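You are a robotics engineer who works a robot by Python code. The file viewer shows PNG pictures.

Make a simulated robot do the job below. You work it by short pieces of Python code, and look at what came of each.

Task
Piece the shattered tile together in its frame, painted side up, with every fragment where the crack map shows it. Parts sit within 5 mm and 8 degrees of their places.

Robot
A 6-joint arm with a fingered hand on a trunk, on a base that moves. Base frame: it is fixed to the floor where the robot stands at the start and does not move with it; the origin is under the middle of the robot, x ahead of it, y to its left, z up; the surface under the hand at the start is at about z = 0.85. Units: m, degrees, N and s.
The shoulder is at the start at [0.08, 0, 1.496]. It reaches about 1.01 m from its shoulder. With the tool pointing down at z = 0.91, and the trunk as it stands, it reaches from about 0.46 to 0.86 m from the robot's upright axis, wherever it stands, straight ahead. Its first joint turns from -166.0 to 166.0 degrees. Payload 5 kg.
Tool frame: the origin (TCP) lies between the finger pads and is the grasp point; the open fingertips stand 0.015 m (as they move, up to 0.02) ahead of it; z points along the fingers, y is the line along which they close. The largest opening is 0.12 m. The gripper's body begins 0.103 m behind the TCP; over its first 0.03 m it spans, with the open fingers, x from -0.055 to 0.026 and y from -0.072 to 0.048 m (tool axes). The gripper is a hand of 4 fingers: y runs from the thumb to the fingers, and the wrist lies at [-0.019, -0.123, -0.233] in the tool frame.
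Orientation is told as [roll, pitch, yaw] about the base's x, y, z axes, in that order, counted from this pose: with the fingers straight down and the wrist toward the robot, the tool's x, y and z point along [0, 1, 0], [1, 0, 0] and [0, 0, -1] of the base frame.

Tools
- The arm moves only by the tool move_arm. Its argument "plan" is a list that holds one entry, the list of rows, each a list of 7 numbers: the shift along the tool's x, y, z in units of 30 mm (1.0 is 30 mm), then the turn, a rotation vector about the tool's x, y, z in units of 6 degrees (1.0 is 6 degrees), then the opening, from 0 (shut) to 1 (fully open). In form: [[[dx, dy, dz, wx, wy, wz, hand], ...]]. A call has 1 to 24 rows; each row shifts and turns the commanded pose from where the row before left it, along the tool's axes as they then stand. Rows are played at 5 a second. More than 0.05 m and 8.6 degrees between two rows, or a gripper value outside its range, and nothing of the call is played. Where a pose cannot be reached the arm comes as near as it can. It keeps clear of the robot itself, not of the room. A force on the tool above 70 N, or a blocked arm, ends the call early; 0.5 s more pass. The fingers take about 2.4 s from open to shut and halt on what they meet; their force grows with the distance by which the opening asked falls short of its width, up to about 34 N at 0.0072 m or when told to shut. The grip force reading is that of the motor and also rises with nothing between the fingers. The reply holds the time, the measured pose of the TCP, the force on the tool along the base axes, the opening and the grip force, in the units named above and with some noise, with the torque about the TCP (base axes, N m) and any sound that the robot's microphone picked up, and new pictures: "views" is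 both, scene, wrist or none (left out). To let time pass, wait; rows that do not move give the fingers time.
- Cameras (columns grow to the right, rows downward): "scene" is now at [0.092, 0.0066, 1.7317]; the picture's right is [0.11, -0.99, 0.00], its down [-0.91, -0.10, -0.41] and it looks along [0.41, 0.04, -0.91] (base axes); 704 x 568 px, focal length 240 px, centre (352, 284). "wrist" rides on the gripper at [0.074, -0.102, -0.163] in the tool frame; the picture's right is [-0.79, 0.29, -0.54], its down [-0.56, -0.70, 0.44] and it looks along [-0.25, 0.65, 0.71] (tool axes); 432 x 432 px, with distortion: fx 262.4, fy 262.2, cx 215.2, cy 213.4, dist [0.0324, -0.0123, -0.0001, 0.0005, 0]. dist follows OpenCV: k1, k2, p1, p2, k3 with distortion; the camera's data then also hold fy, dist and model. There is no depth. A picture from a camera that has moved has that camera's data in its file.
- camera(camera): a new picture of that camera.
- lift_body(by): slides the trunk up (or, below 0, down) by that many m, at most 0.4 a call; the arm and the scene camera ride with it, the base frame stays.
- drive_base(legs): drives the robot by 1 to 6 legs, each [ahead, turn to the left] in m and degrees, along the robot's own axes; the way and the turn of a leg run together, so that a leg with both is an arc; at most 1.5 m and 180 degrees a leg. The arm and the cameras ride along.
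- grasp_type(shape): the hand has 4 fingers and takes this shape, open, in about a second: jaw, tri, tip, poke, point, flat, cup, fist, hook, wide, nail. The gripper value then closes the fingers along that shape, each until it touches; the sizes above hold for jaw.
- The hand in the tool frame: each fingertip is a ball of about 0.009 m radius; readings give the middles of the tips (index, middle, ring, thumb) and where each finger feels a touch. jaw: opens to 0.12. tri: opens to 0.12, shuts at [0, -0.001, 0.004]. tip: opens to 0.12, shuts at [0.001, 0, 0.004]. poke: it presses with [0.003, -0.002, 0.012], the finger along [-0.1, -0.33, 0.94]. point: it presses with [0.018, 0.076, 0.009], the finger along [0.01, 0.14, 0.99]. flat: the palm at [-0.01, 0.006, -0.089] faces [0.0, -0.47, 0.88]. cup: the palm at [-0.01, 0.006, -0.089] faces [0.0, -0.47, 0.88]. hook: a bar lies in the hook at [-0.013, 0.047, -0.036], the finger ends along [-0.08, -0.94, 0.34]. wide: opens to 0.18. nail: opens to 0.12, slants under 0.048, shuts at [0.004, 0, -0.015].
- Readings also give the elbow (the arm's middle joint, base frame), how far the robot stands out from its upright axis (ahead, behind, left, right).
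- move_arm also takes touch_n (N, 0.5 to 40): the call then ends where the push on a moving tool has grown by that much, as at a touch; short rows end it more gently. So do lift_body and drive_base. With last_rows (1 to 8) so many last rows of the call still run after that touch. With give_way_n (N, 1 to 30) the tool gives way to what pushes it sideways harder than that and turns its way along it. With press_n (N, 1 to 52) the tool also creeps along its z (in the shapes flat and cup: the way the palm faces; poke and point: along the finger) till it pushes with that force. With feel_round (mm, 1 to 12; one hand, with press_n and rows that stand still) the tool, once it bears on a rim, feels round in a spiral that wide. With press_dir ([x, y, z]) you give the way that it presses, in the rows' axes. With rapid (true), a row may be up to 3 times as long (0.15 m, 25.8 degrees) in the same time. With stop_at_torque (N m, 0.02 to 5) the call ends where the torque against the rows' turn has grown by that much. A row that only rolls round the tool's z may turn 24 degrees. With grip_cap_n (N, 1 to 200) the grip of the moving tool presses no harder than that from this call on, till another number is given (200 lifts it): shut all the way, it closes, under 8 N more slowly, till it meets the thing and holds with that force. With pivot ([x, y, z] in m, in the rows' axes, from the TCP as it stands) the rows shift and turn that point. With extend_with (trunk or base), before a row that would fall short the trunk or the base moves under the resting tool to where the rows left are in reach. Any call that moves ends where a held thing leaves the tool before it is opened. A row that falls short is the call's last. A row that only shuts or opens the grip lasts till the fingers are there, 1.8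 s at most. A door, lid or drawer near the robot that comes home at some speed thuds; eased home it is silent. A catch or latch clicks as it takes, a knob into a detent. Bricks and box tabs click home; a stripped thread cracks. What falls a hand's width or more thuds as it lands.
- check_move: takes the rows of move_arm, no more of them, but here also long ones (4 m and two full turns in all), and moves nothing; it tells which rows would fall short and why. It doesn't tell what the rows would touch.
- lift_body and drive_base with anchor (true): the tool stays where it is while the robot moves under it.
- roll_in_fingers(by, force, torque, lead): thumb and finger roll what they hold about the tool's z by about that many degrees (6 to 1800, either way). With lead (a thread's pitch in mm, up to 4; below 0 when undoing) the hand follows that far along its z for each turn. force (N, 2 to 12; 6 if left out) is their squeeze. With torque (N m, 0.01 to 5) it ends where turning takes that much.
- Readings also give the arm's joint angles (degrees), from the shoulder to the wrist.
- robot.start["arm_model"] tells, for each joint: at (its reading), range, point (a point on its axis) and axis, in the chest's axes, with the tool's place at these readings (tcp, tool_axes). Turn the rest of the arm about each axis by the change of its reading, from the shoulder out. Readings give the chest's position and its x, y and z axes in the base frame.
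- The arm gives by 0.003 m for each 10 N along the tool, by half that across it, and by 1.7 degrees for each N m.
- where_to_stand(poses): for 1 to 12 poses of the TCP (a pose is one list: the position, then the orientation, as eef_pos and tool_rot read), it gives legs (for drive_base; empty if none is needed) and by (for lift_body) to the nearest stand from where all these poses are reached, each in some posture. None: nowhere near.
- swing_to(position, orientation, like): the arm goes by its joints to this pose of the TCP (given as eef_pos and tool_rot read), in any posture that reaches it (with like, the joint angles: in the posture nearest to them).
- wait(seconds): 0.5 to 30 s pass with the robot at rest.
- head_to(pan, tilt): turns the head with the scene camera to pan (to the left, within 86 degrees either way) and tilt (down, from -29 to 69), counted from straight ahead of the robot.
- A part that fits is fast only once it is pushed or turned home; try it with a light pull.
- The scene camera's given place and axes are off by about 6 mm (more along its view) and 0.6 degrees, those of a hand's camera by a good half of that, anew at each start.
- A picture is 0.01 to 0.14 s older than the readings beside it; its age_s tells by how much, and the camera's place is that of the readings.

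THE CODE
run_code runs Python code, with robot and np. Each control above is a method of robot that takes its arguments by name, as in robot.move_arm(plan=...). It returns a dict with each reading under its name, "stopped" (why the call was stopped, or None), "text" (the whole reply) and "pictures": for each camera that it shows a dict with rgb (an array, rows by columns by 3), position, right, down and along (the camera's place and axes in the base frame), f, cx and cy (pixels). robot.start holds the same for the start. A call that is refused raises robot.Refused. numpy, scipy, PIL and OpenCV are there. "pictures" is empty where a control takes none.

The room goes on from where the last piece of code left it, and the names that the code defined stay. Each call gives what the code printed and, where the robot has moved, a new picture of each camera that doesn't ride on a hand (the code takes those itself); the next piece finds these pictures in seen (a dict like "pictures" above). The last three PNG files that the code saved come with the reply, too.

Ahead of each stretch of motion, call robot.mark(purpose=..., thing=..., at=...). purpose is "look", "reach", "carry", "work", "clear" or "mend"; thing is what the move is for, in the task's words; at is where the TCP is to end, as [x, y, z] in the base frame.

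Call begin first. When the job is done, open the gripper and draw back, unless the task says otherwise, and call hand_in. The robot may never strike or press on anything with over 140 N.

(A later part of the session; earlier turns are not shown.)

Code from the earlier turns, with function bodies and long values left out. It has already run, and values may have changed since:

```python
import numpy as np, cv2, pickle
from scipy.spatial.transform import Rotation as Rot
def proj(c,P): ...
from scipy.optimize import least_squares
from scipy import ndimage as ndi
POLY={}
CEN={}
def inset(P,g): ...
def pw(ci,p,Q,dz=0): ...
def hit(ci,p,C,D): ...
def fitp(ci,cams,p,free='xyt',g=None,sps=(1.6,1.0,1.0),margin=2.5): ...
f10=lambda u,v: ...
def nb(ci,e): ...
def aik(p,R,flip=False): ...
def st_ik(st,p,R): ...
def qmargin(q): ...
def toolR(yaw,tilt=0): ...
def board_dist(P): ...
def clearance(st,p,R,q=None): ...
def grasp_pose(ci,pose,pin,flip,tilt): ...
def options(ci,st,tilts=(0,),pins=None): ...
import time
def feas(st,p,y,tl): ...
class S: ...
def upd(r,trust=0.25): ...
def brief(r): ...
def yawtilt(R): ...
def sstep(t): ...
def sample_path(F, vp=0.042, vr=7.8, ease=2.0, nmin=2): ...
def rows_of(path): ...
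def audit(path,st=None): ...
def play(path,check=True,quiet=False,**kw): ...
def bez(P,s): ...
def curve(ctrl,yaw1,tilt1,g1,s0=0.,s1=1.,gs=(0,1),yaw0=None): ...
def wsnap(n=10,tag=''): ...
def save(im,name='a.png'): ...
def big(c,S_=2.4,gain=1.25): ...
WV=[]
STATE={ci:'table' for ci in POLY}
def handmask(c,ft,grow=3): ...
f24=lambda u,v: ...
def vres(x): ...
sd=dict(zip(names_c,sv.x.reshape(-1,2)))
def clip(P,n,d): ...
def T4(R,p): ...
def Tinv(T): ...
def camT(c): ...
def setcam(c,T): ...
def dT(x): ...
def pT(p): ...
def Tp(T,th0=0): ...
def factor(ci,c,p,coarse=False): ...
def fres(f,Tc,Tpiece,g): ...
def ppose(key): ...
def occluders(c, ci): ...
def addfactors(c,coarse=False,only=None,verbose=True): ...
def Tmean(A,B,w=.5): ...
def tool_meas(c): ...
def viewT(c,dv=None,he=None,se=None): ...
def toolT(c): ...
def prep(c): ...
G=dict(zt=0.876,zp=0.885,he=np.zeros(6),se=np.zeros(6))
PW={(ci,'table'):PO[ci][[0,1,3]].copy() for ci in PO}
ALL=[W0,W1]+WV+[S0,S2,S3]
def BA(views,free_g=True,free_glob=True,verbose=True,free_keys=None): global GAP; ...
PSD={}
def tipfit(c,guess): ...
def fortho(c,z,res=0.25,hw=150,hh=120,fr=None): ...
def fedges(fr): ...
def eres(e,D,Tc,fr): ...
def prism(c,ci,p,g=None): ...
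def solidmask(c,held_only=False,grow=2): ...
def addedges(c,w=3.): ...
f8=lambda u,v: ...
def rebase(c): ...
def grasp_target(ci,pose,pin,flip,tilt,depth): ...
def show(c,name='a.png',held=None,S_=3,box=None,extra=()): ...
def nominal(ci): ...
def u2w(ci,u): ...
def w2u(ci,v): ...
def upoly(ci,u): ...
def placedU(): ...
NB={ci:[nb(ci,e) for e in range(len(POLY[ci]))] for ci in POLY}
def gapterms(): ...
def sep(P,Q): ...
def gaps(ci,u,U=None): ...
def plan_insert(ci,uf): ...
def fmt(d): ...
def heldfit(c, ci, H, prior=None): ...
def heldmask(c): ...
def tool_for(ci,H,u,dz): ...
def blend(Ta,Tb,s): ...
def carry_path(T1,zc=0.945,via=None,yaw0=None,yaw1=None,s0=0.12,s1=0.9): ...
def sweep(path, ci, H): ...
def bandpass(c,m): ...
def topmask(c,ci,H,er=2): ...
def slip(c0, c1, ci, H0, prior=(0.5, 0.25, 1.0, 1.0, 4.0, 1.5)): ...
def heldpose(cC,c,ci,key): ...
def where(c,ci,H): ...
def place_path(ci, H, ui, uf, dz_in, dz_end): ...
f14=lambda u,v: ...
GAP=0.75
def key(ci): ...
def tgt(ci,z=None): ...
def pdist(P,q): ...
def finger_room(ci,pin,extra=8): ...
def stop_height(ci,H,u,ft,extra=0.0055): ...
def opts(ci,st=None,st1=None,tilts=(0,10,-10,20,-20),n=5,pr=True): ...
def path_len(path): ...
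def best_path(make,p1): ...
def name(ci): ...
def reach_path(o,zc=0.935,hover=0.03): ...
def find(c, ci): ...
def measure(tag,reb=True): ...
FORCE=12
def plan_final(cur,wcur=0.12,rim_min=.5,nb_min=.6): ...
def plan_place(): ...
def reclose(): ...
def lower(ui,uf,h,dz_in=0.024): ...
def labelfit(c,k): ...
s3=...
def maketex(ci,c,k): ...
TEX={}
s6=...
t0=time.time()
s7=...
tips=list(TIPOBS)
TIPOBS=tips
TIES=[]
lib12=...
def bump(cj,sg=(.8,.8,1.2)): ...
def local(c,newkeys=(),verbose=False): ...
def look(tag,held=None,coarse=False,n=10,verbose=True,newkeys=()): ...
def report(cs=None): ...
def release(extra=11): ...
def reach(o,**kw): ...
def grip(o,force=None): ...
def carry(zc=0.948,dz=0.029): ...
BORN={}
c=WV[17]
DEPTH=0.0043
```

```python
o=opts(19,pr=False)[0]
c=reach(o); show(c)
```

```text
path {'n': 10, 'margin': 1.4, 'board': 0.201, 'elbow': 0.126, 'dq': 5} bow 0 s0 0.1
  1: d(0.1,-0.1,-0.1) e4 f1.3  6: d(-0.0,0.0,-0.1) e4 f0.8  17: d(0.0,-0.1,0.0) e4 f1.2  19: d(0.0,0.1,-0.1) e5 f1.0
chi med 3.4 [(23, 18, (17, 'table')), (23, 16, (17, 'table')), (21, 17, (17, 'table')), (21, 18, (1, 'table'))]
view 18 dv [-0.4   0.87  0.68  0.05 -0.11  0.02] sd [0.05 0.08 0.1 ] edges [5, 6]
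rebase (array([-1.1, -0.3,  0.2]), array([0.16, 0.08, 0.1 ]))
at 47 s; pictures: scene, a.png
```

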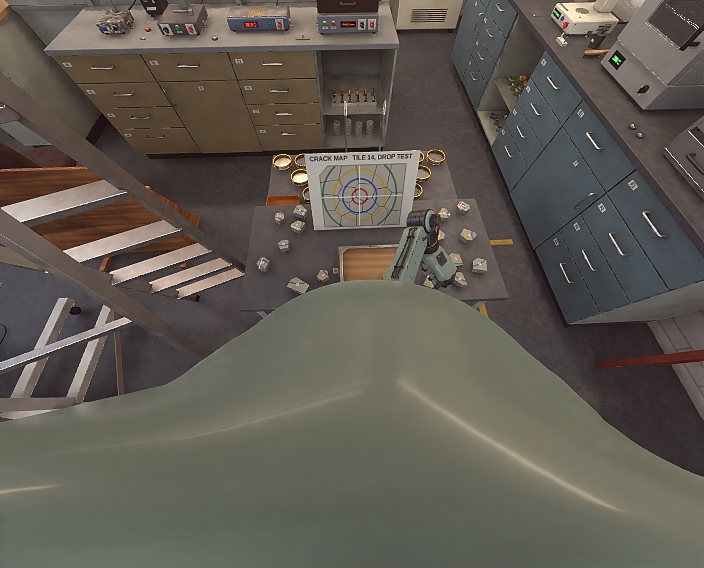

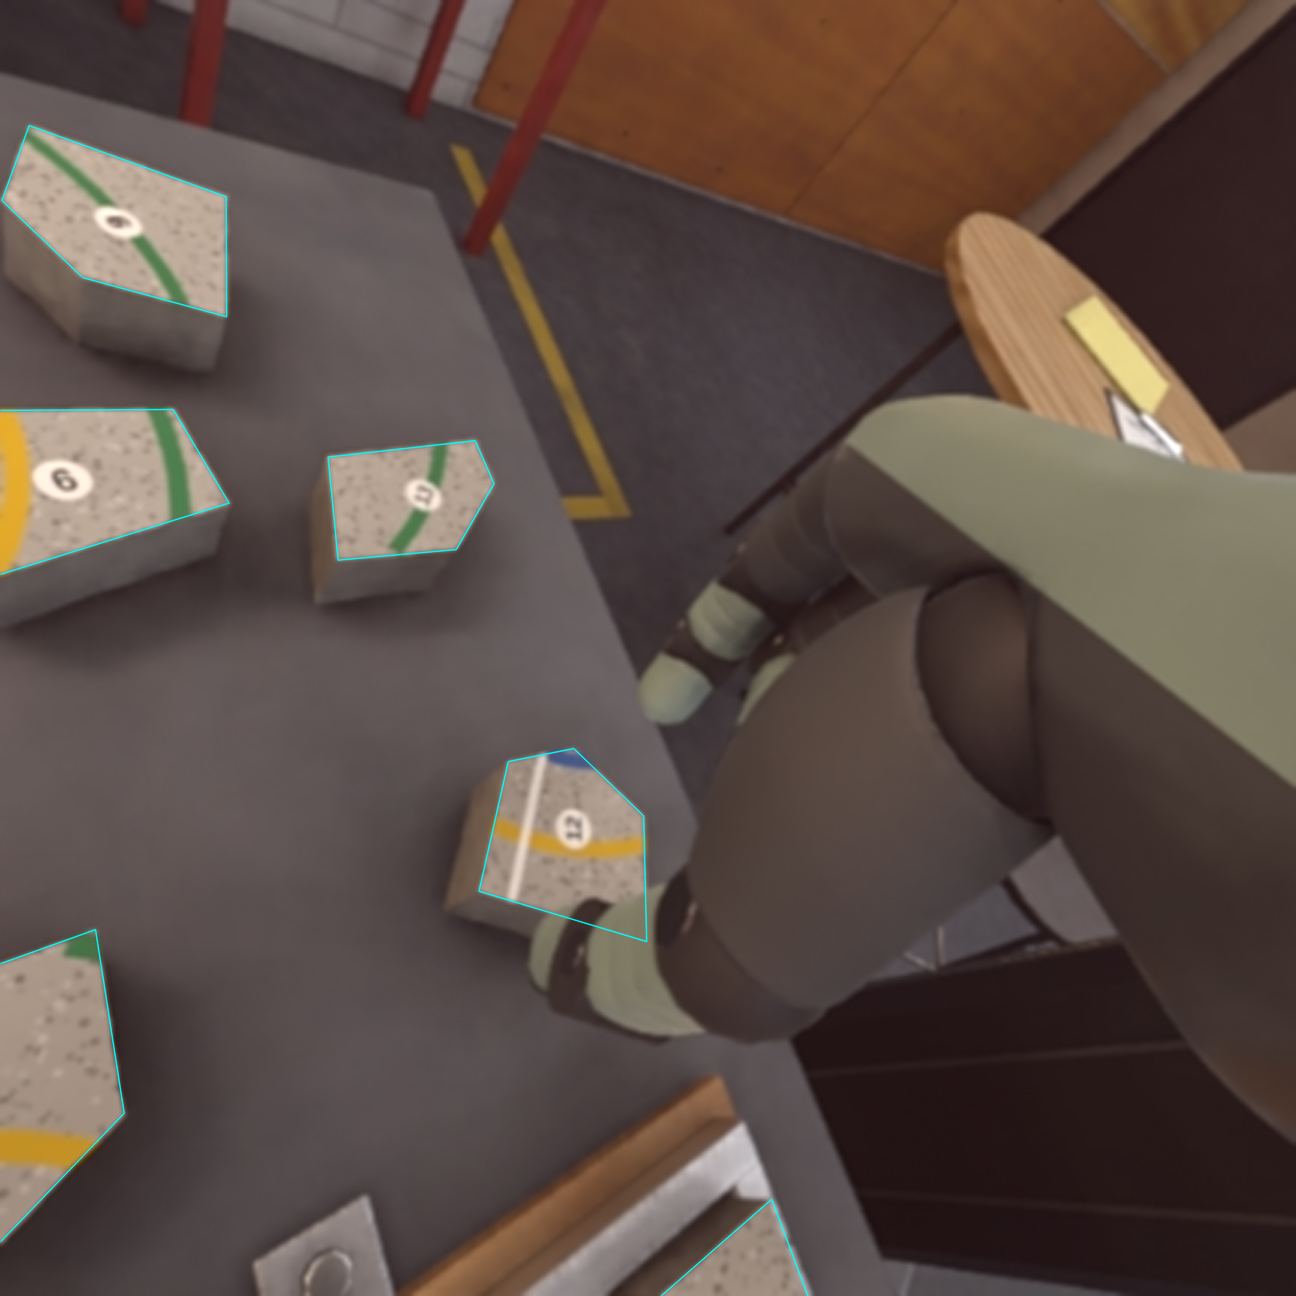

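```python
c=grip(o)
c=carry(); ui,uf,h=plan_place(); report(); show(c,held=S.H)
```

```text
texture 0.98
grasp error mm [ 0.9  0.4 -0.9]
{'t': 50.4, 'eef_pos': [0.3387, -0.2508, 0.8787], 'tool_rot': [0.3, -0.5, -128.2], 'contact_force': [0.2, 0.0, 0.1], 'moment': [-0.02, 0.0, 0.03], 'finger_gap': 0.0404, 'finger_force': 12.0, 'joint angles': [15.6, 21.1, 0.0, 72.2, -35.7, -106.1, 106.6]} 
    mean force: [-0.05, 0.04, 0.05]
    touch: [[0.002, 0.0216, 0.0051], -, -, [0.0012, -0.0232, 0.0041]]
    joints allow a turn about the tool's z of: [30.0, -270.0]
closure {'d': array([ 0.75,  0.28,  0.03,  0.32, -0.  ,  0.  ]), 'sd': array([0.04, 0.03, 0.05, 0.09, 0.02, 0.02]), 'e': 3.6, 'frac': np.float64(0.85)} w 44.6 top z in tool 0.0
path {'n': 21, 'margin': 1.9, 'board': 0.189, 'elbow': 0.122, 'dq': 9} bow 0 s0 0.1
sweep 0.005
{'t': 55.2, 'eef_pos': [0.3161, -0.0405, 0.918], 'tool_rot': [-0.1, -0.6, -4.0], 'contact_force': [1.1, -0.3, -1.1], 'moment': [0.0, 0.0, 0.01], 'finger_gap': 0.0401, 'finger_force': 11.8, 'joint angles': [9.8, -10.7, 0.0, 117.3, 3.7, -69.2, -5.8]} 
    mean force: [0.27, 0.4, -1.08]
    touch: [[0.0027, 0.0225, 0.0048], -, -, [0.0019, -0.0236, 0.0041]]
    joints allow a turn about the tool's z of: [90.0, -100.0]

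chi med 1.6 [(21, 17, (17, 'table')), (11, 17, (1, 'table')), (7, 17, (19, 'table')), (6, 17, ('edge', 2))]
view 21 dv [ 0.23 -0.09 -0.23 -0.03  0.01 -0.03] sd [0.27 0.25 0.44] edges [0, 2, 3, 4, 5, 7, 8]
slip {'d': array([ 0.22,  0.26,  0.52,  0.08,  0.35, -0.24]), 'sd': array([0.1 , 0.15, 0.22, 0.21, 0.18, 0.1 ]), 'ncc': 0.99}
rebase (array([-1. , -1.6,  0.5]), array([-0.2 , -0.19,  0.29]))
held u [ 0.4  -0.09  0.36] bottom [ 0.38 -0.  ] dz 29.4 tilt [ 0.08 -0.21] {15: 1.26, 'B': 1.71}
final [ 1.25 -0.91 -0.36] {15: 0.82, 'B': 0.78} later gaps [0.49 1.71] | insert [-1.14  1.13 -0.29] {15: 2.84, 'B': 2.85} | stop 0.0015 rim
  cell 15 u [ 0.99  1.66 -2.29] sd [0.1  0.07 0.11] {16: 0.41, 'B': 2.97}
  cell 16 u [-0.33 -0.83 -1.25] sd [0.12 0.11 0.29] {15: 0.41, 'R': 1.09, 'B': 0.56}
at 55 s; pictures: scene, a.png
```

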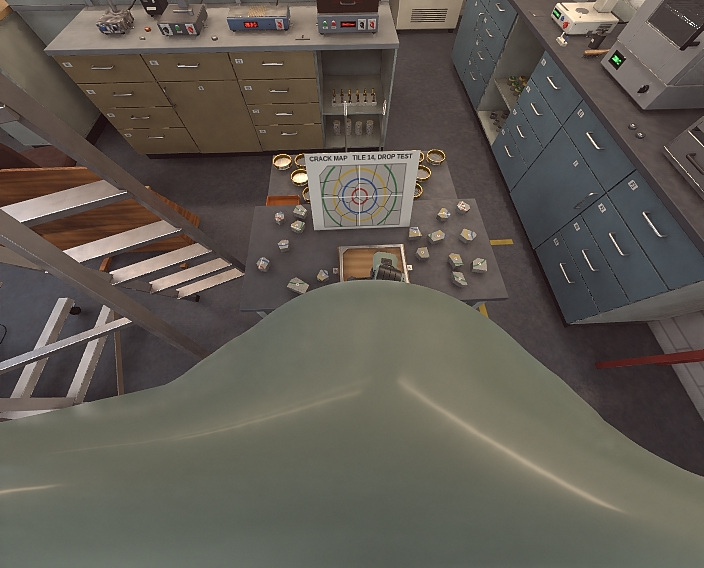

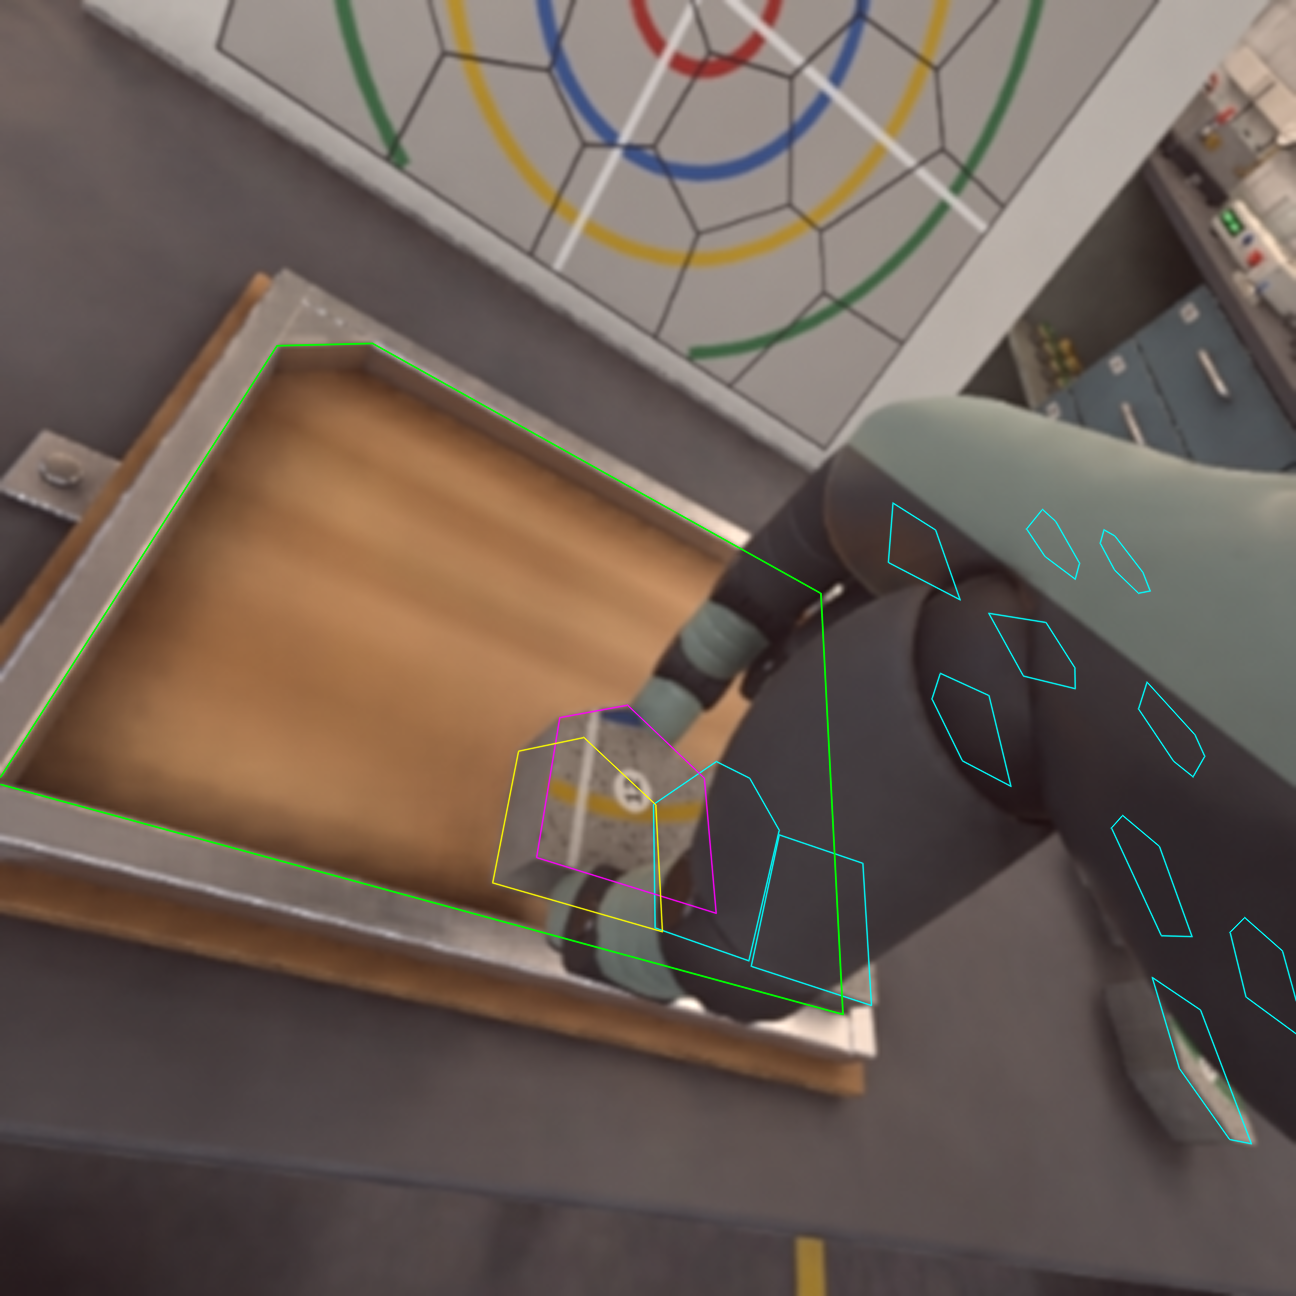

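```python
c=lower(ui,uf,h,dz_in=0.013)
```

```text
{'t': 57.2, 'eef_pos': [0.3157, -0.0408, 0.8903], 'tool_rot': [0.0, -0.4, -5.1], 'contact_force': [-0.5, -1.6, -0.9], 'moment': [-0.03, 0.03, 0.0], 'finger_gap': 0.0397, 'finger_force': 12.0, 'joint angles': [9.5, -11.3, 0.0, 113.4, 2.9, -64.7, -4.7]} 
    mean force: [0.12, 0.07, -1.37]
    touch: [[0.0023, 0.0221, 0.0041], -, -, [0.002, -0.0229, 0.0034]]
    joints allow a turn about the tool's z of: [100.0, -110.0]
dev [0.7 1.3 0.7]

chi med 1.6 [(21, 17, (17, 'table')), (11, 17, (1, 'table')), (7, 17, (19, 'table')), (6, 17, ('edge', 2))]
view 22 dv [-0.   -0.32 -0.18 -0.05 -0.02 -0.06] sd [0.25 0.25 0.43] edges [0, 2, 3, 4, 5, 7, 8]
slip {'d': array([ 0.6 ,  0.31,  0.46, -0.05,  0.6 ,  0.14]), 'sd': array([0.1 , 0.15, 0.22, 0.21, 0.17, 0.1 ]), 'ncc': 0.99}
held u [ 0.19 -0.62 -1.05] bottom [ 0.04 -0.49] dz 2.5 tilt [ 0.39 -0.25] {15: 2.21, 'B': 0.87}
at 57 s; pictures: scene
```

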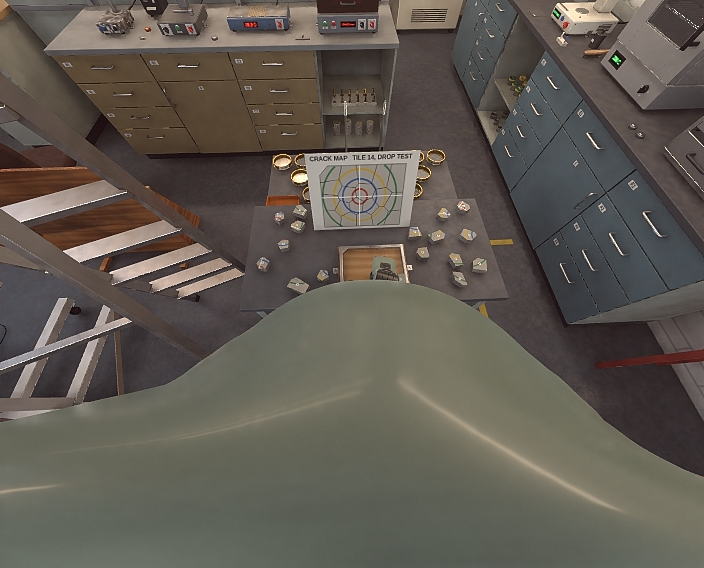

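```python
s5=open('lib5.py').read()
s5=s5.replace("        r=robot.move_arm(plan=[rows],views='none',**kw); S.p,S.R,S.g=part[-1]; upd(r)","""        r=robot.move_arm(plan=[rows],views='none',**kw); S.p,S.R,S.g=part[-1]; upd(r); chain(rows,r)""")
s5=s5.replace("c['id']=len(WV)","c['id']=len(WV); c['nq']=len(QH); c['cT']=S.cT.copy(); c['st']=S.st")
s5=s5.replace("class S: pass\n","")
s5+=r'''
def chain(rows,r):
    for w in rows:
        S.cT=S.cT@T4(Rot.from_rotvec(np.radians(np.array(w[3:6])*6)).as_matrix(),np.array(w[:3])*0.03)
        q=st_ik(S.st0,S.cT[:3,3],S.cT[:3,:3]); QH.append(q if q is not None else QH[-1])
    if r['stopped']: S.cT=T4(S.R,S.p); QH.append(np.full(6,np.nan))
'''
open('lib5.py','w').write(s5); exec(s5)
# the commanded pose, read from check_move's fingertip positions
def commanded():
    ft=np.array(S.r['fingertips']); rs=np.random.RandomState(0); X=[];Y=[]
    for i in range(24):
        d=np.r_[rs.uniform(-1,1,3)*np.array([.3,.3,.3]) if i%2 else rs.uniform(-1,1,3)*[6,6,3],0,0,0,S.g]
        X.append(d[:3]*.03); Y.append(np.array(robot.check_move(plan=[[d.tolist()]])['fingertips at the last pose, as now bent (base frame)']))
    X=np.array(X);Y=np.array(Y); T0=T4(S.R,S.p)
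    s=least_squares(lambda x:(((X[:,None]+ft[None])@(T0@dT(x))[:3,:3].T+(T0@dT(x))[:3,3])-Y).ravel()*1000,np.zeros(6)); print('commanded - estimate',np.round(s.x,2),np.std(s.fun))
    return T0@dT(s.x)
QH=[]; S.cT=commanded(); S.st0=(-0.1853,0,-0.1,0); c=WV[-1]; print('actual - commanded',np.round((toolT(c)[:3,3]-S.cT[:3,3])*1000,2))
def nudge(u,dz,still=2,**kw):
    ci=S.o['ci']; rebase(WV[-1]); T=tool_for(ci,S.H,u,dz)
    r=play([(T[:3,3],T[:3,:3],S.g)]*(1+still),check=False,**kw); return measure('nudge%d'%ci,reb=False)
c=nudge(uf,0.0012)
```

```text
commanded - estimate [0.77 0.45 0.08 0.15 0.21 0.05] 0.47563259332710534
actual - commanded [-0.66 -0.32  0.84]
{'t': 58.2, 'eef_pos': [0.3151, -0.0421, 0.8886], 'tool_rot': [-0.1, -0.2, -4.2], 'contact_force': [-1.3, -0.2, -0.8], 'moment': [0.0, 0.01, -0.02], 'finger_gap': 0.0397, 'finger_force': 11.9, 'joint angles': [10.1, -11.0, 0.0, 112.9, 3.8, -64.9, -6.2]} 
    mean force: [0.02, 0.22, -1.42]
    touch: [[0.0023, 0.0218, 0.0053], -, -, [0.0027, -0.0235, 0.0031]]
    joints allow a turn about the tool's z of: [100.0, -100.0]

chi med 1.6 [(21, 17, (17, 'table')), (11, 17, (1, 'table')), (7, 17, (19, 'table')), (6, 17, ('edge', 2))]
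view 23 dv [-0.34 -0.04 -0.3  -0.06 -0.01  0.01] sd [0.25 0.24 0.43] edges [0, 2, 3, 4, 5, 7, 8]
slip {'d': array([ 0.66,  0.31,  0.53, -0.  ,  0.96,  0.23]), 'sd': array([0.09, 0.15, 0.22, 0.2 , 0.17, 0.1 ]), 'ncc': 0.991}
held u [ 1.64 -0.74 -0.28] bottom [ 1.33 -0.69] dz 0.7 tilt [0.75 0.  ] {15: 0.68, 'B': 1.04}
at 58 s; pictures: scene
```

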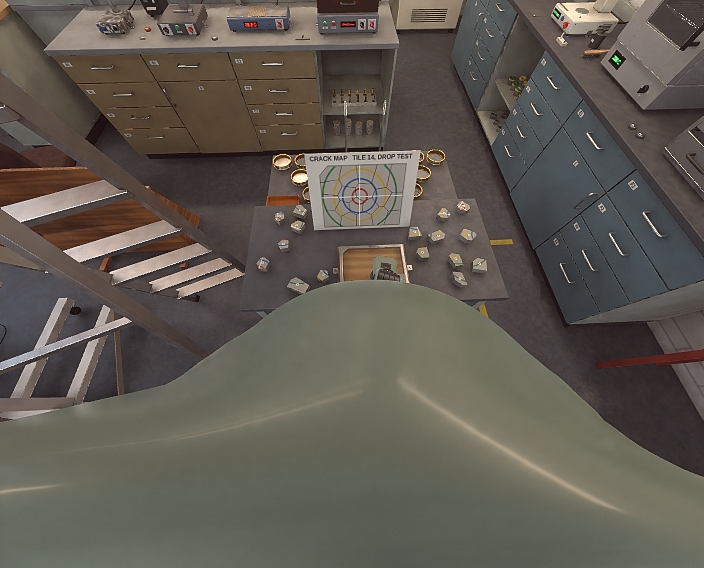

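```python
c=release(); show(c,'b.png',S_=6,box=(130,170,300,370))
o=opts(18,n=3)[0]
c=reach(o); show(c)
```

```text
{'t': 59.7, 'eef_pos': [0.315, -0.0422, 0.8886], 'tool_rot': [-0.1, -0.2, -4.2], 'contact_force': [-0.2, 0.4, -0.2], 'moment': [-0.02, -0.01, 0.0], 'finger_gap': 0.0555, 'finger_force': 0.2, 'joint angles': [10.1, -11.0, 0.0, 112.9, 3.8, -64.9, -6.2]} 
    mean force: [-0.25, -0.06, -0.37]
    joints allow a turn about the tool's z of: [100.0, -100.0]
  19: d(0.0,-0.0,-0.0) e3 f1.0
chi med 1.9 [(21, 17, (17, 'table')), (11, 17, (1, 'table')), (7, 17, (19, 'table')), (6, 17, ('edge', 2))]
view 24 dv [-0.31  0.03  0.07 -0.01  0.03  0.01] sd [0.23 0.22 0.24] edges [0, 2, 3, 4, 5, 7, 8]
fit shift on release [ 0.11 -0.01 -0.31]
  cell 19 u [ 1.74 -0.75 -0.58] sd [0.22 0.28 0.13] {15: 0.39, 'B': 0.83}
  cell 15 u [ 0.99  1.66 -2.29] sd [0.81 0.8  1.2 ] {16: 0.41, 19: 0.39, 'B': 2.97}
18 0 c0.3 nb[19, 17] dev3 off0 mg13 w47 tl0 10>-83 m36,1 board0.098 room0.030
18 1 c0.5 nb[19, 17] dev7 off0 mg15 w48 tl0 14>-79 m37,4 board0.096 room0.030
18 2 c0.6 nb[19, 17] dev3 off0 mg13 w47 tl10 10>-83 m37,9 board0.100 room0.030
path {'n': 10, 'margin': 3.5, 'board': 0.11, 'elbow': 0.122, 'dq': 8} bow 0 s0 0.1
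  2: d(-0.1,-0.0,0.2) e5 f0.8  3: d(0.1,0.1,0.1) e5 f1.2  6: d(0.0,0.0,-0.0) e4 f1.0  18: d(-0.0,0.0,-0.0) e6 f1.0
chi med 1.0 [(7, 25, (3, 'table')), (6, 25, ('edge', 2)), (5, 24, ('edge', 2)), (4, 25, (6, 'table'))]
view 25 dv [-0.13  0.66  1.53  0.05  0.2   0.03] sd [0.06 0.08 0.07] edges [1, 2, 6, 7]
rebase (array([ 0.6, -0.7, -1.2]), array([ 0.19,  0.4 , -0.  ]))
at 62 s; pictures: scene, b.png, a.png
```

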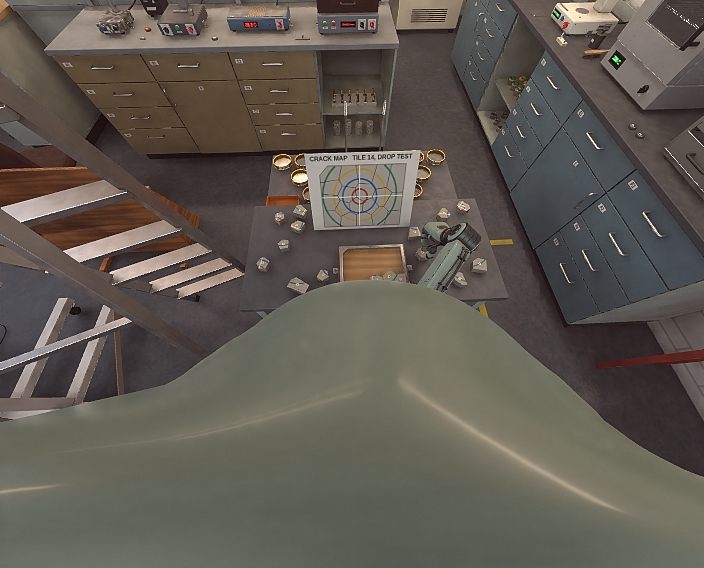

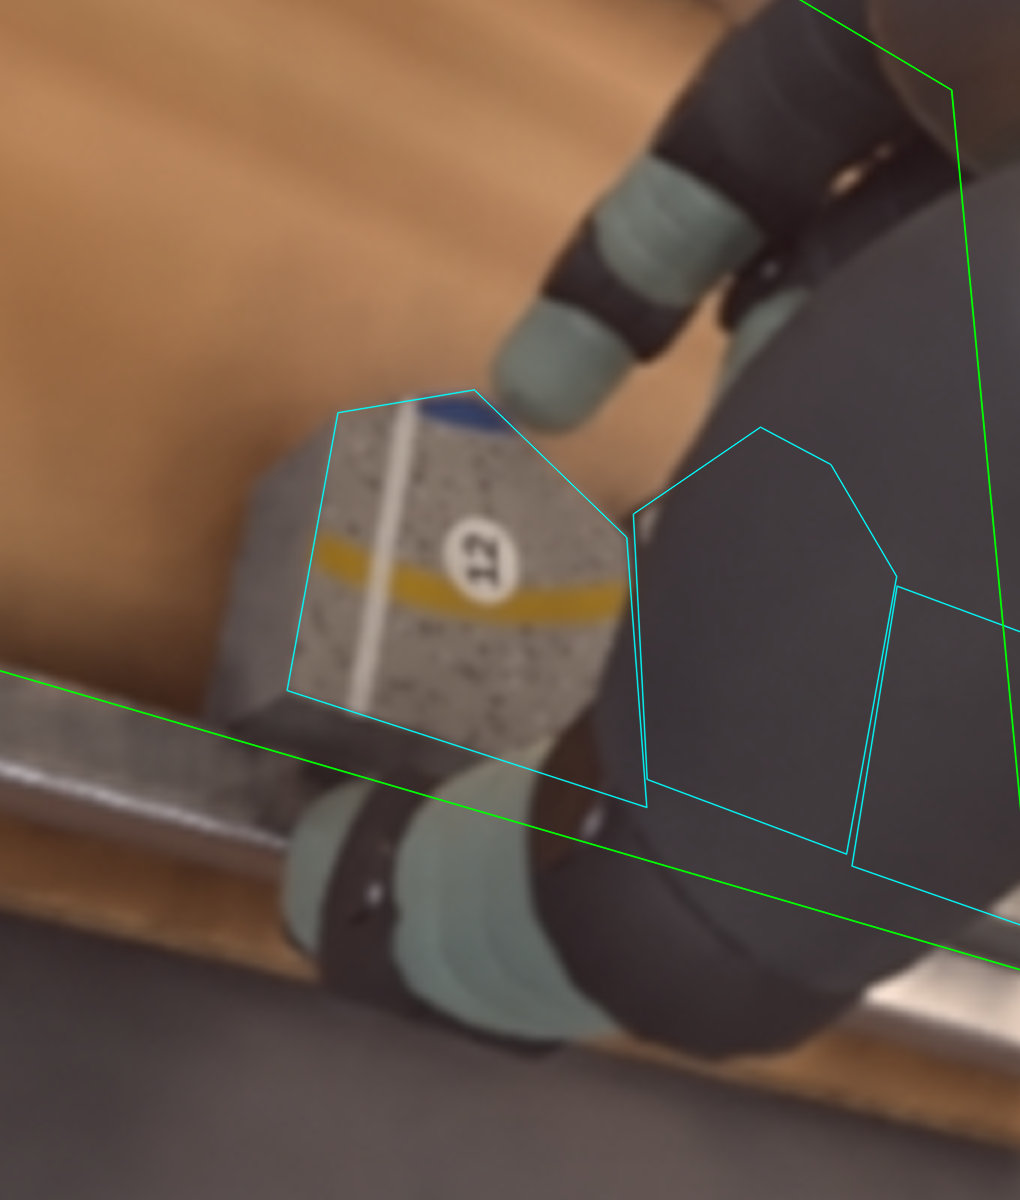

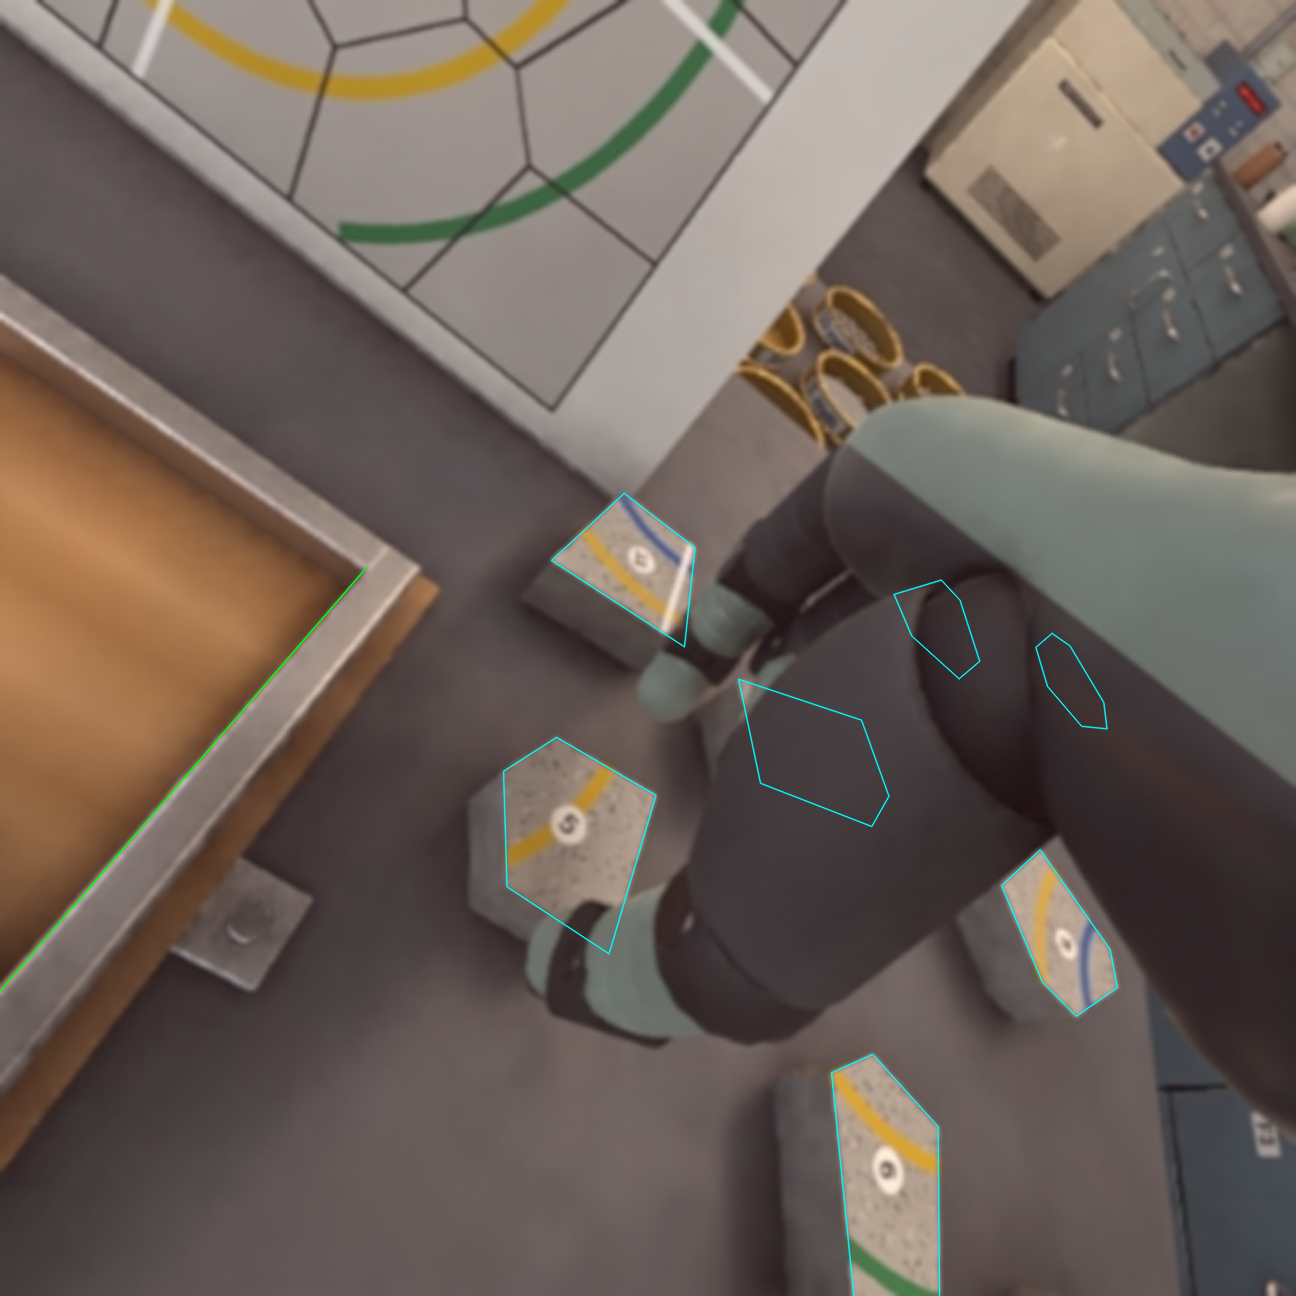

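```python
c=grip(o)
c=carry(); ui,uf,h=plan_place(); report(); show(c,held=S.H)
```

```text
texture 0.99
grasp error mm [ 0.4  0.4 -1.1]
{'t': 65.3, 'eef_pos': [0.4679, -0.2219, 0.8791], 'tool_rot': [0.0, -0.2, 10.3], 'contact_force': [0.0, 0.3, -0.3], 'moment': [0.03, 0.0, -0.01], 'finger_gap': 0.0406, 'finger_force': 11.9, 'joint angles': [30.1, 21.4, 0.0, 71.8, 25.5, -65.5, -45.3]} 
    mean force: [-0.09, -0.04, 0.02]
    touch: [[-0.0001, 0.0237, 0.0049], -, -, [-0.0014, -0.0242, 0.0044]]
    joints allow a turn about the tool's z of: [130.0, -50.0]
closure {'d': array([-0.09,  0.06, -0.  ,  0.1 ,  0.  ,  0.  ]), 'sd': array([0.06, 0.04, 0.05, 0.18, 0.02, 0.02]), 'e': 4.0, 'frac': np.float64(0.85)} w 47.4 top z in tool -0.9
path {'n': 17, 'margin': 2.2, 'board': 0.099, 'elbow': 0.123, 'dq': 11} bow 0 s0 0.1
sweep 0.005
{'t': 69.2, 'eef_pos': [0.3068, 0.0077, 0.9152], 'tool_rot': [0.3, -0.3, -83.1], 'contact_force': [1.1, -0.4, -1.2], 'moment': [-0.03, -0.04, 0.01], 'finger_gap': 0.0403, 'finger_force': 12.2, 'joint angles': [-18.7, 3.2, 0.0, 102.7, -39.0, -109.6, 89.8]} 
    mean force: [0.07, 0.85, -1.42]
    touch: [[0.0003, 0.0246, 0.0043], -, -, [-0.0005, -0.0244, 0.0043]]
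    joints allow a turn about the tool's z of: [10.0, -180.0]
  2: d(0.0,0.1,0.8) e4 f0.7  3: d(-0.1,-0.2,0.1) e5 f1.3  4: d(0.1,0.1,-0.3) e4 f1.4  15: d(0.0,-0.0,-0.0) e4 f0.9  16: d(0.2,-0.2,0.5) e4 f1.1  19: d(-0.0,0.0,0.3) e5 f0.4
chi med 2.4 [(23, 28, (3, 'table')), (17, 28, (16, 'placed3')), (10, 28, ('edge', 4)), (9, 24, ('edge', 2))]
view 28 dv [-0.84  0.07  0.36  0.04  0.15 -0.02] sd [0.12 0.16 0.15] edges [0, 1, 2, 4, 5, 6, 7, 8]
slip {'d': array([-0.02,  0.06,  0.33,  0.75, -0.02,  0.5 ]), 'sd': array([0.13, 0.19, 0.27, 0.27, 0.34, 0.17]), 'ncc': 0.979}
rebase (array([-0.8,  0.4, -1.2]), array([ 0.07, -0.39,  0.02]))
held u [-0.71  0.1  -0.44] bottom [-1.01  0.3 ] dz 27.3 tilt [ 0.78 -0.36] {19: 3.07, 'B': 1.98}
final [ 0.66 -0.67 -0.  ] {19: 1.25, 'B': 1.2} later gaps [0.49 1.71] | insert [-1.09  1.12 -0.  ] {19: 3.0, 'B': 2.98} | stop 0.0154 19
  cell 15 u [ 1.13  1.6  -2.35] sd [0.09 0.08 0.2 ] {16: 0.24, 19: 1.66, 'B': 2.89}
  cell 16 u [-0.33 -0.83 -1.25] sd [0.12 0.11 0.29] {15: 0.24, 'R': 1.09, 'B': 0.56}
  cell 19 u [ 0.62 -0.98 -0.64] sd [0.09 0.11 0.12] {15: 1.66, 'B': 0.58}
at 69 s; pictures: scene, a.png
```

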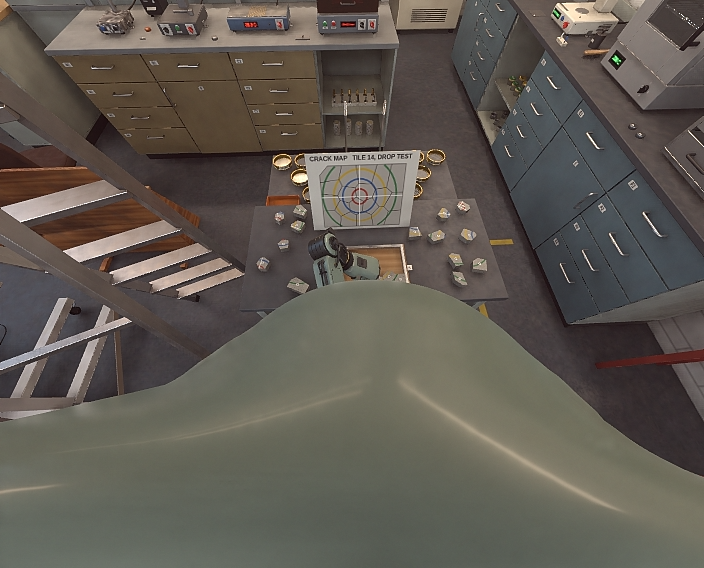

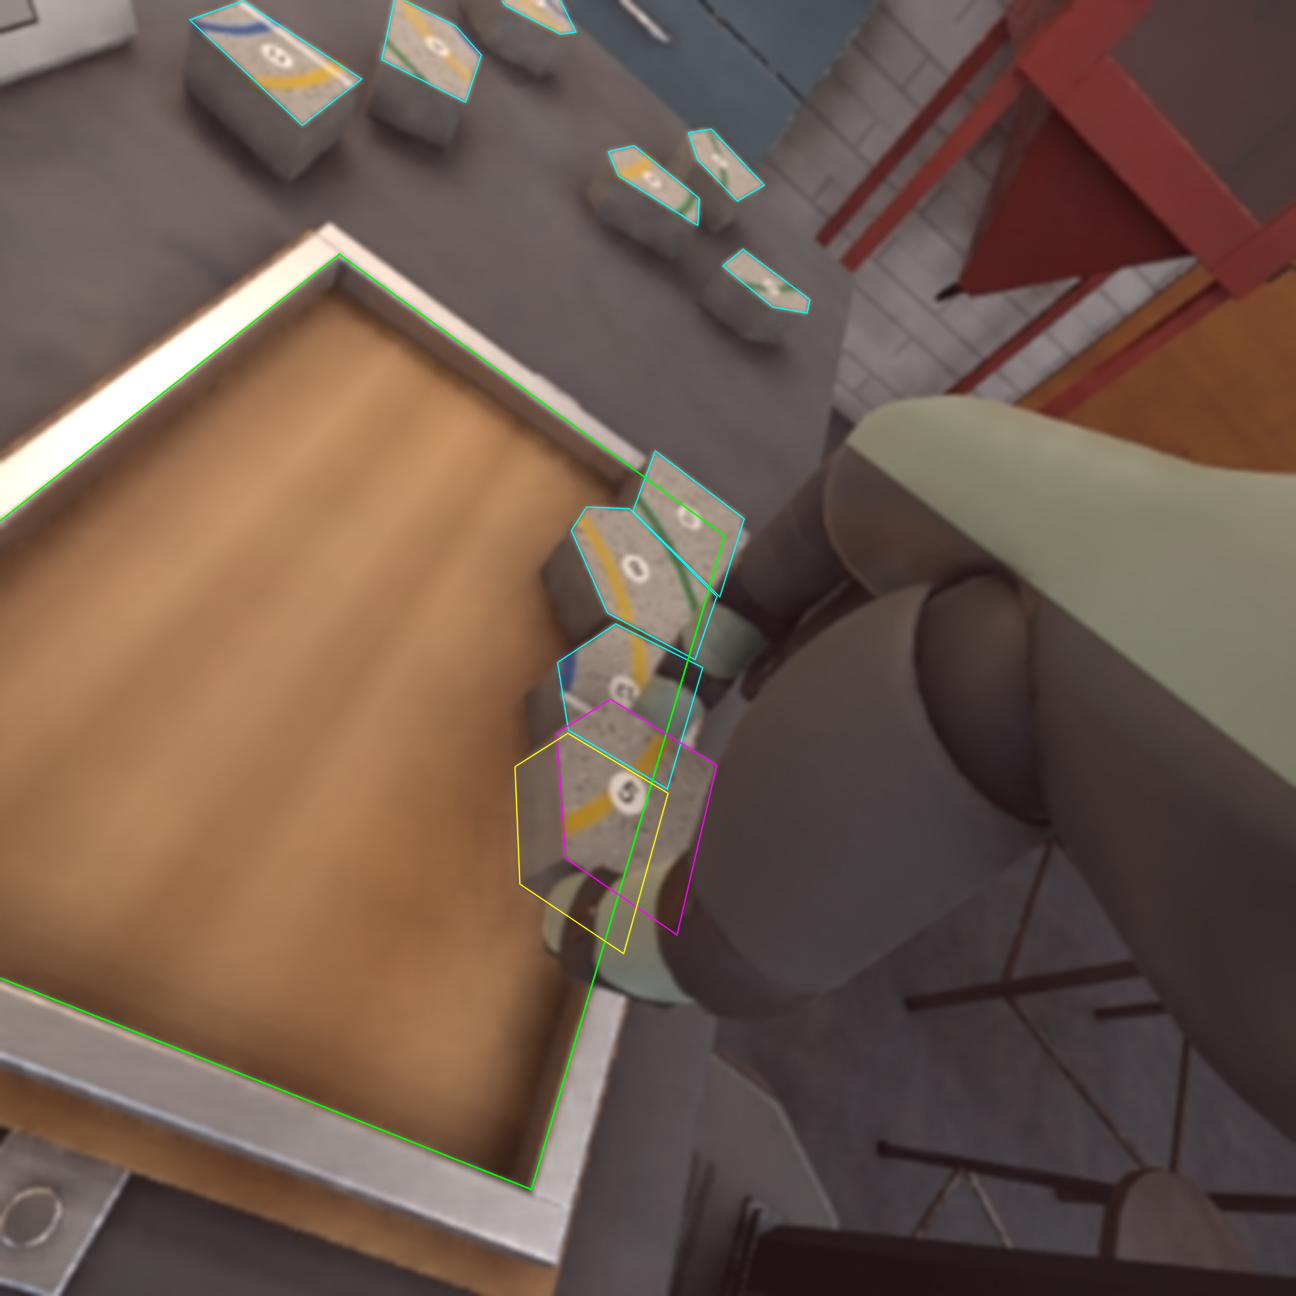

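```python
t0=time.time(); BA(ALL); print(time.time()-t0); reclose(); report()
for c in WV[21:]: print(c['id'],c['tag'],np.round(c['dv'],2),{k[0]:round(float((fres(f,camT(c),pT(ppose(k)),GAP)**2).sum())) for k,f in c['F'].items()},{e:np.round(eres(e,D,camT(c),G['fr'])*.4,1).tolist() for e,D in c['E'].items()})
c=WV[-1]; S.H,i2=slip(S.cC,c,18,S.cC['held']); print(rebase(c)); where(c,18,S.H); ui,uf,h=plan_place()
```

```text
he [1.65 3.82 2.12 0.35 0.14 0.01] [0.59 0.5  0.78 0.03 0.03 0.03] 
se [-2.43  2.95 17.12  0.38  0.11 -0.21] zt,zp,g [8.7843e+02 8.8755e+02 7.4000e-01] [1.08 1.08 0.01] 
fr [381.54, -23.09, -80.8, 872.67, 120.84, 91.01, 10.89, 24.33] [0.15 0.15 0.05 1.08 0.08 0.07 0.07 0.23]
chi med 2.0 [(29, 10, (17, 'table')), (27, '-', (17, 'table')), (23, '-', (4, 'table')), (23, 16, (17, 'table'))]
8.423498630523682
  cell 15 u [ 1.34  1.8  -2.26] sd [0.17 0.18 0.2 ] {16: 0.26, 19: 1.71, 'B': 3.0}
  cell 16 u [ 0.07 -0.54 -0.82] sd [0.17 0.19 0.21] {15: 0.26, 'R': 1.15, 'B': 0.9}
  cell 19 u [ 0.77 -0.82 -0.57] sd [0.17 0.18 0.12] {15: 1.71, 'B': 0.66}
21 hoverplace19 [ 0.41 -0.19 -0.15 -0.01  0.02 -0.02] {} {0: [-0.0, -0.1], 2: [-0.5, -0.2], 3: [0.0, 0.2], 4: [-0.1, -0.2], 5: [-0.0, -0.1], 7: [-0.3, -0.3], 8: [0.0, 0.0]}
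22 down19 [ 0.19 -0.43 -0.12 -0.03 -0.01 -0.05] {} {0: [-0.1, -0.1], 2: [-0.6, -0.3], 3: [0.3, 0.1], 4: [0.0, -0.2], 5: [-0.1, 0.1], 7: [-0.3, -0.2], 8: [0.1, 0.1]}
23 nudge19 [-0.15 -0.15 -0.24 -0.04  0.    0.04] {} {0: [-0.0, -0.1], 2: [-0.5, -0.4], 3: [0.1, 0.1], 4: [0.1, -0.1], 5: [-0.1, 0.3], 7: [-0.3, -0.2], 8: [0.0, -0.0]}
24 released19 [ 0.39 -0.16  0.35 -0.06 -0.05  0.08] {19: 5} {0: [0.0, -0.1], 2: [-0.7, -0.5], 3: [0.0, 0.2], 4: [0.6, 0.2], 5: [-0.1, 0.3], 7: [-0.2, -0.2], 8: [-0.2, -0.2]}
25 hover18 [-0.41  0.41  1.25  0.06  0.16  0.02] {2: 2, 3: 3, 6: 1, 18: 2} {1: [0.2, 0.1], 2: [-0.3, -0.6], 6: [-0.1, -0.2], 7: [-0.2, -0.2]}
26 at18 [-0.07  0.72  0.11 -0.08 -0.01  0.  ] {3: 3, 6: 4, 18: 4} {1: [0.3, 0.0], 2: [-0.5, -0.9], 6: [-0.0, -0.2], 7: [-0.1, -0.2]}
27 closed18 [-0.05  0.74  0.22 -0.01  0.02 -0.03] {3: 4, 6: 5} {1: [0.3, 0.1], 2: [-0.4, -0.8], 6: [-0.1, -0.2], 7: [-0.2, -0.2]}
28 hoverplace18 [-0.56 -0.08  0.17  0.01  0.11 -0.  ] {2: 3, 3: 16, 4: 6, 15: 2, 16: 2, 19: 3} {0: [-0.3, 0.1], 1: [-0.6, -0.4], 2: [0.6, 0.6], 4: [0.3, 0.6], 5: [-0.2, -0.2], 6: [-0.2, -0.2], 7: [0.4, 0.2], 8: [-0.0, 0.2]}
(array([0.3, 0.2, 0.2]), array([-0.03,  0.05, -0.02]))
held u [-0.55  0.22 -0.39] bottom [-0.85  0.4 ] dz 27.3 tilt [ 0.77 -0.29] {19: 3.04, 'B': 1.99}
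final [ 0.56 -0.56 -0.  ] {19: 1.49, 'B': 1.2} later gaps [0.49 1.74] | insert [-1.    1.21 -0.  ] {19: 3.05, 'B': 2.97} | stop 0.0152 19
at 69 s; pictures: none, as the robot has not moved
```

```python
c=lower(ui,uf,h)
```

```text
{'t': 70.6, 'eef_pos': [0.3069, 0.0063, 0.904], 'tool_rot': [-0.1, -1.2, -82.7], 'contact_force': [0.0, 0.0, -1.2], 'moment': [0.06, 0.03, -0.01], 'finger_gap': 0.0403, 'finger_force': 12.1, 'joint angles': [-19.0, 3.1, 0.0, 100.6, -39.5, -108.1, 90.5]} 
    mean force: [0.24, 0.0, -1.02]
    touch: [[0.0005, 0.0239, 0.0045], -, -, [-0.0016, -0.0246, 0.0043]]
    joints allow a turn about the tool's z of: [10.0, -180.0]
dev [ 0.6 -0.5  1.6]
  2: d(0.2,0.1,1.2) e4 f0.6  3: d(-0.1,-0.1,0.2) e5 f1.0  4: d(-0.0,0.2,-0.2) e5 f1.2  15: d(0.0,-0.0,0.0) e4 f0.8  16: d(-0.0,0.0,-0.0) e4 f1.0  19: d(-0.0,0.0,-0.2) e5 f0.4
chi med 2.1 [(17, 28, (3, 'table')), (15, 29, (3, 'table')), (8, 29, (4, 'table')), (6, 28, (4, 'table'))]
view 29 dv [ 0.4   0.24  0.36 -0.03 -0.01 -0.05] sd [0.09 0.14 0.13] edges [0, 1, 2, 4, 5, 6, 7, 8]
slip {'d': array([-0.42,  0.11,  0.31,  0.72, -0.53, -0.34]), 'sd': array([0.12, 0.18, 0.27, 0.27, 0.33, 0.17]), 'ncc': 0.98}
held u [ 1.01 -0.74  0.96] bottom [ 1.12 -1.05] dz 15.5 tilt [-0.37  0.69] {19: 0.64, 'B': 0.27}
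at 71 s; pictures: scene
```

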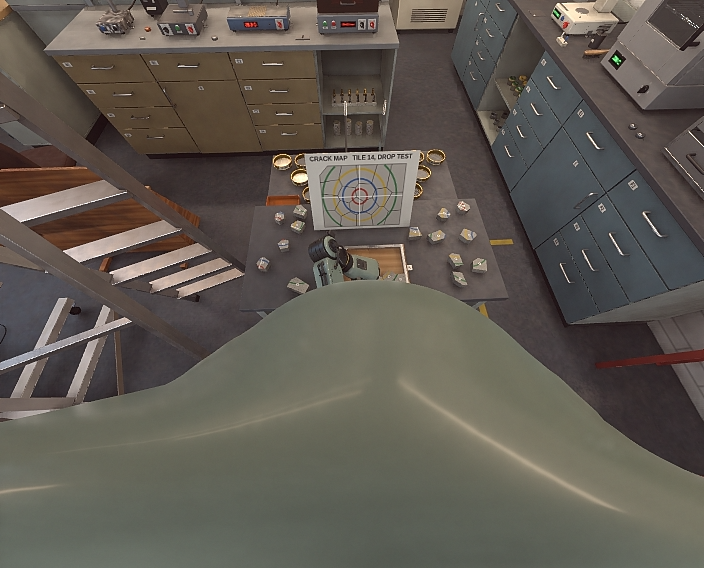

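```python
c=nudge(np.array([0.9,-0.3,-0.1]),0.0152)
```

```text
{'t': 71.3, 'eef_pos': [0.3072, 0.0066, 0.9045], 'tool_rot': [0.3, -0.7, -83.6], 'contact_force': [0.3, -0.3, -2.6], 'moment': [0.0, -0.02, 0.03], 'finger_gap': 0.0403, 'finger_force': 12.0, 'joint angles': [-18.7, 3.1, 0.0, 100.8, -39.0, -108.4, 91.4]} 
    mean force: [-0.12, -0.01, -0.92]
    touch: [[-0.0004, 0.0238, 0.0054], -, -, [-0.0004, -0.0241, 0.0043]]
    joints allow a turn about the tool's z of: [10.0, -180.0]
  3: d(-0.1,-0.1,-0.0) e5 f1.0  4: d(0.1,0.2,0.0) e5 f1.0  15: d(0.0,0.0,-0.0) e4 f0.9  16: d(0.0,-0.0,0.2) e4 f1.1  19: d(-0.0,-0.0,0.1) e5 f0.4
chi med 2.3 [(16, 28, (3, 'table')), (13, 29, (3, 'table')), (12, 30, (4, 'table')), (8, 29, (4, 'table'))]
view 30 dv [-0.02  0.33  0.55 -0.    0.06 -0.03] sd [0.09 0.14 0.16] edges [0, 1, 2, 4, 5, 6, 7, 8]
slip {'d': array([-0.46,  0.15,  0.33,  0.84, -0.44, -0.31]), 'sd': array([0.12, 0.19, 0.27, 0.27, 0.33, 0.17]), 'ncc': 0.979}
held u [ 0.81 -0.64 -0.05] bottom [ 0.66 -0.69] dz 15.9 tilt [0.34 0.17] {19: 1.44, 'B': 1.05}
at 71 s; pictures: scene
```

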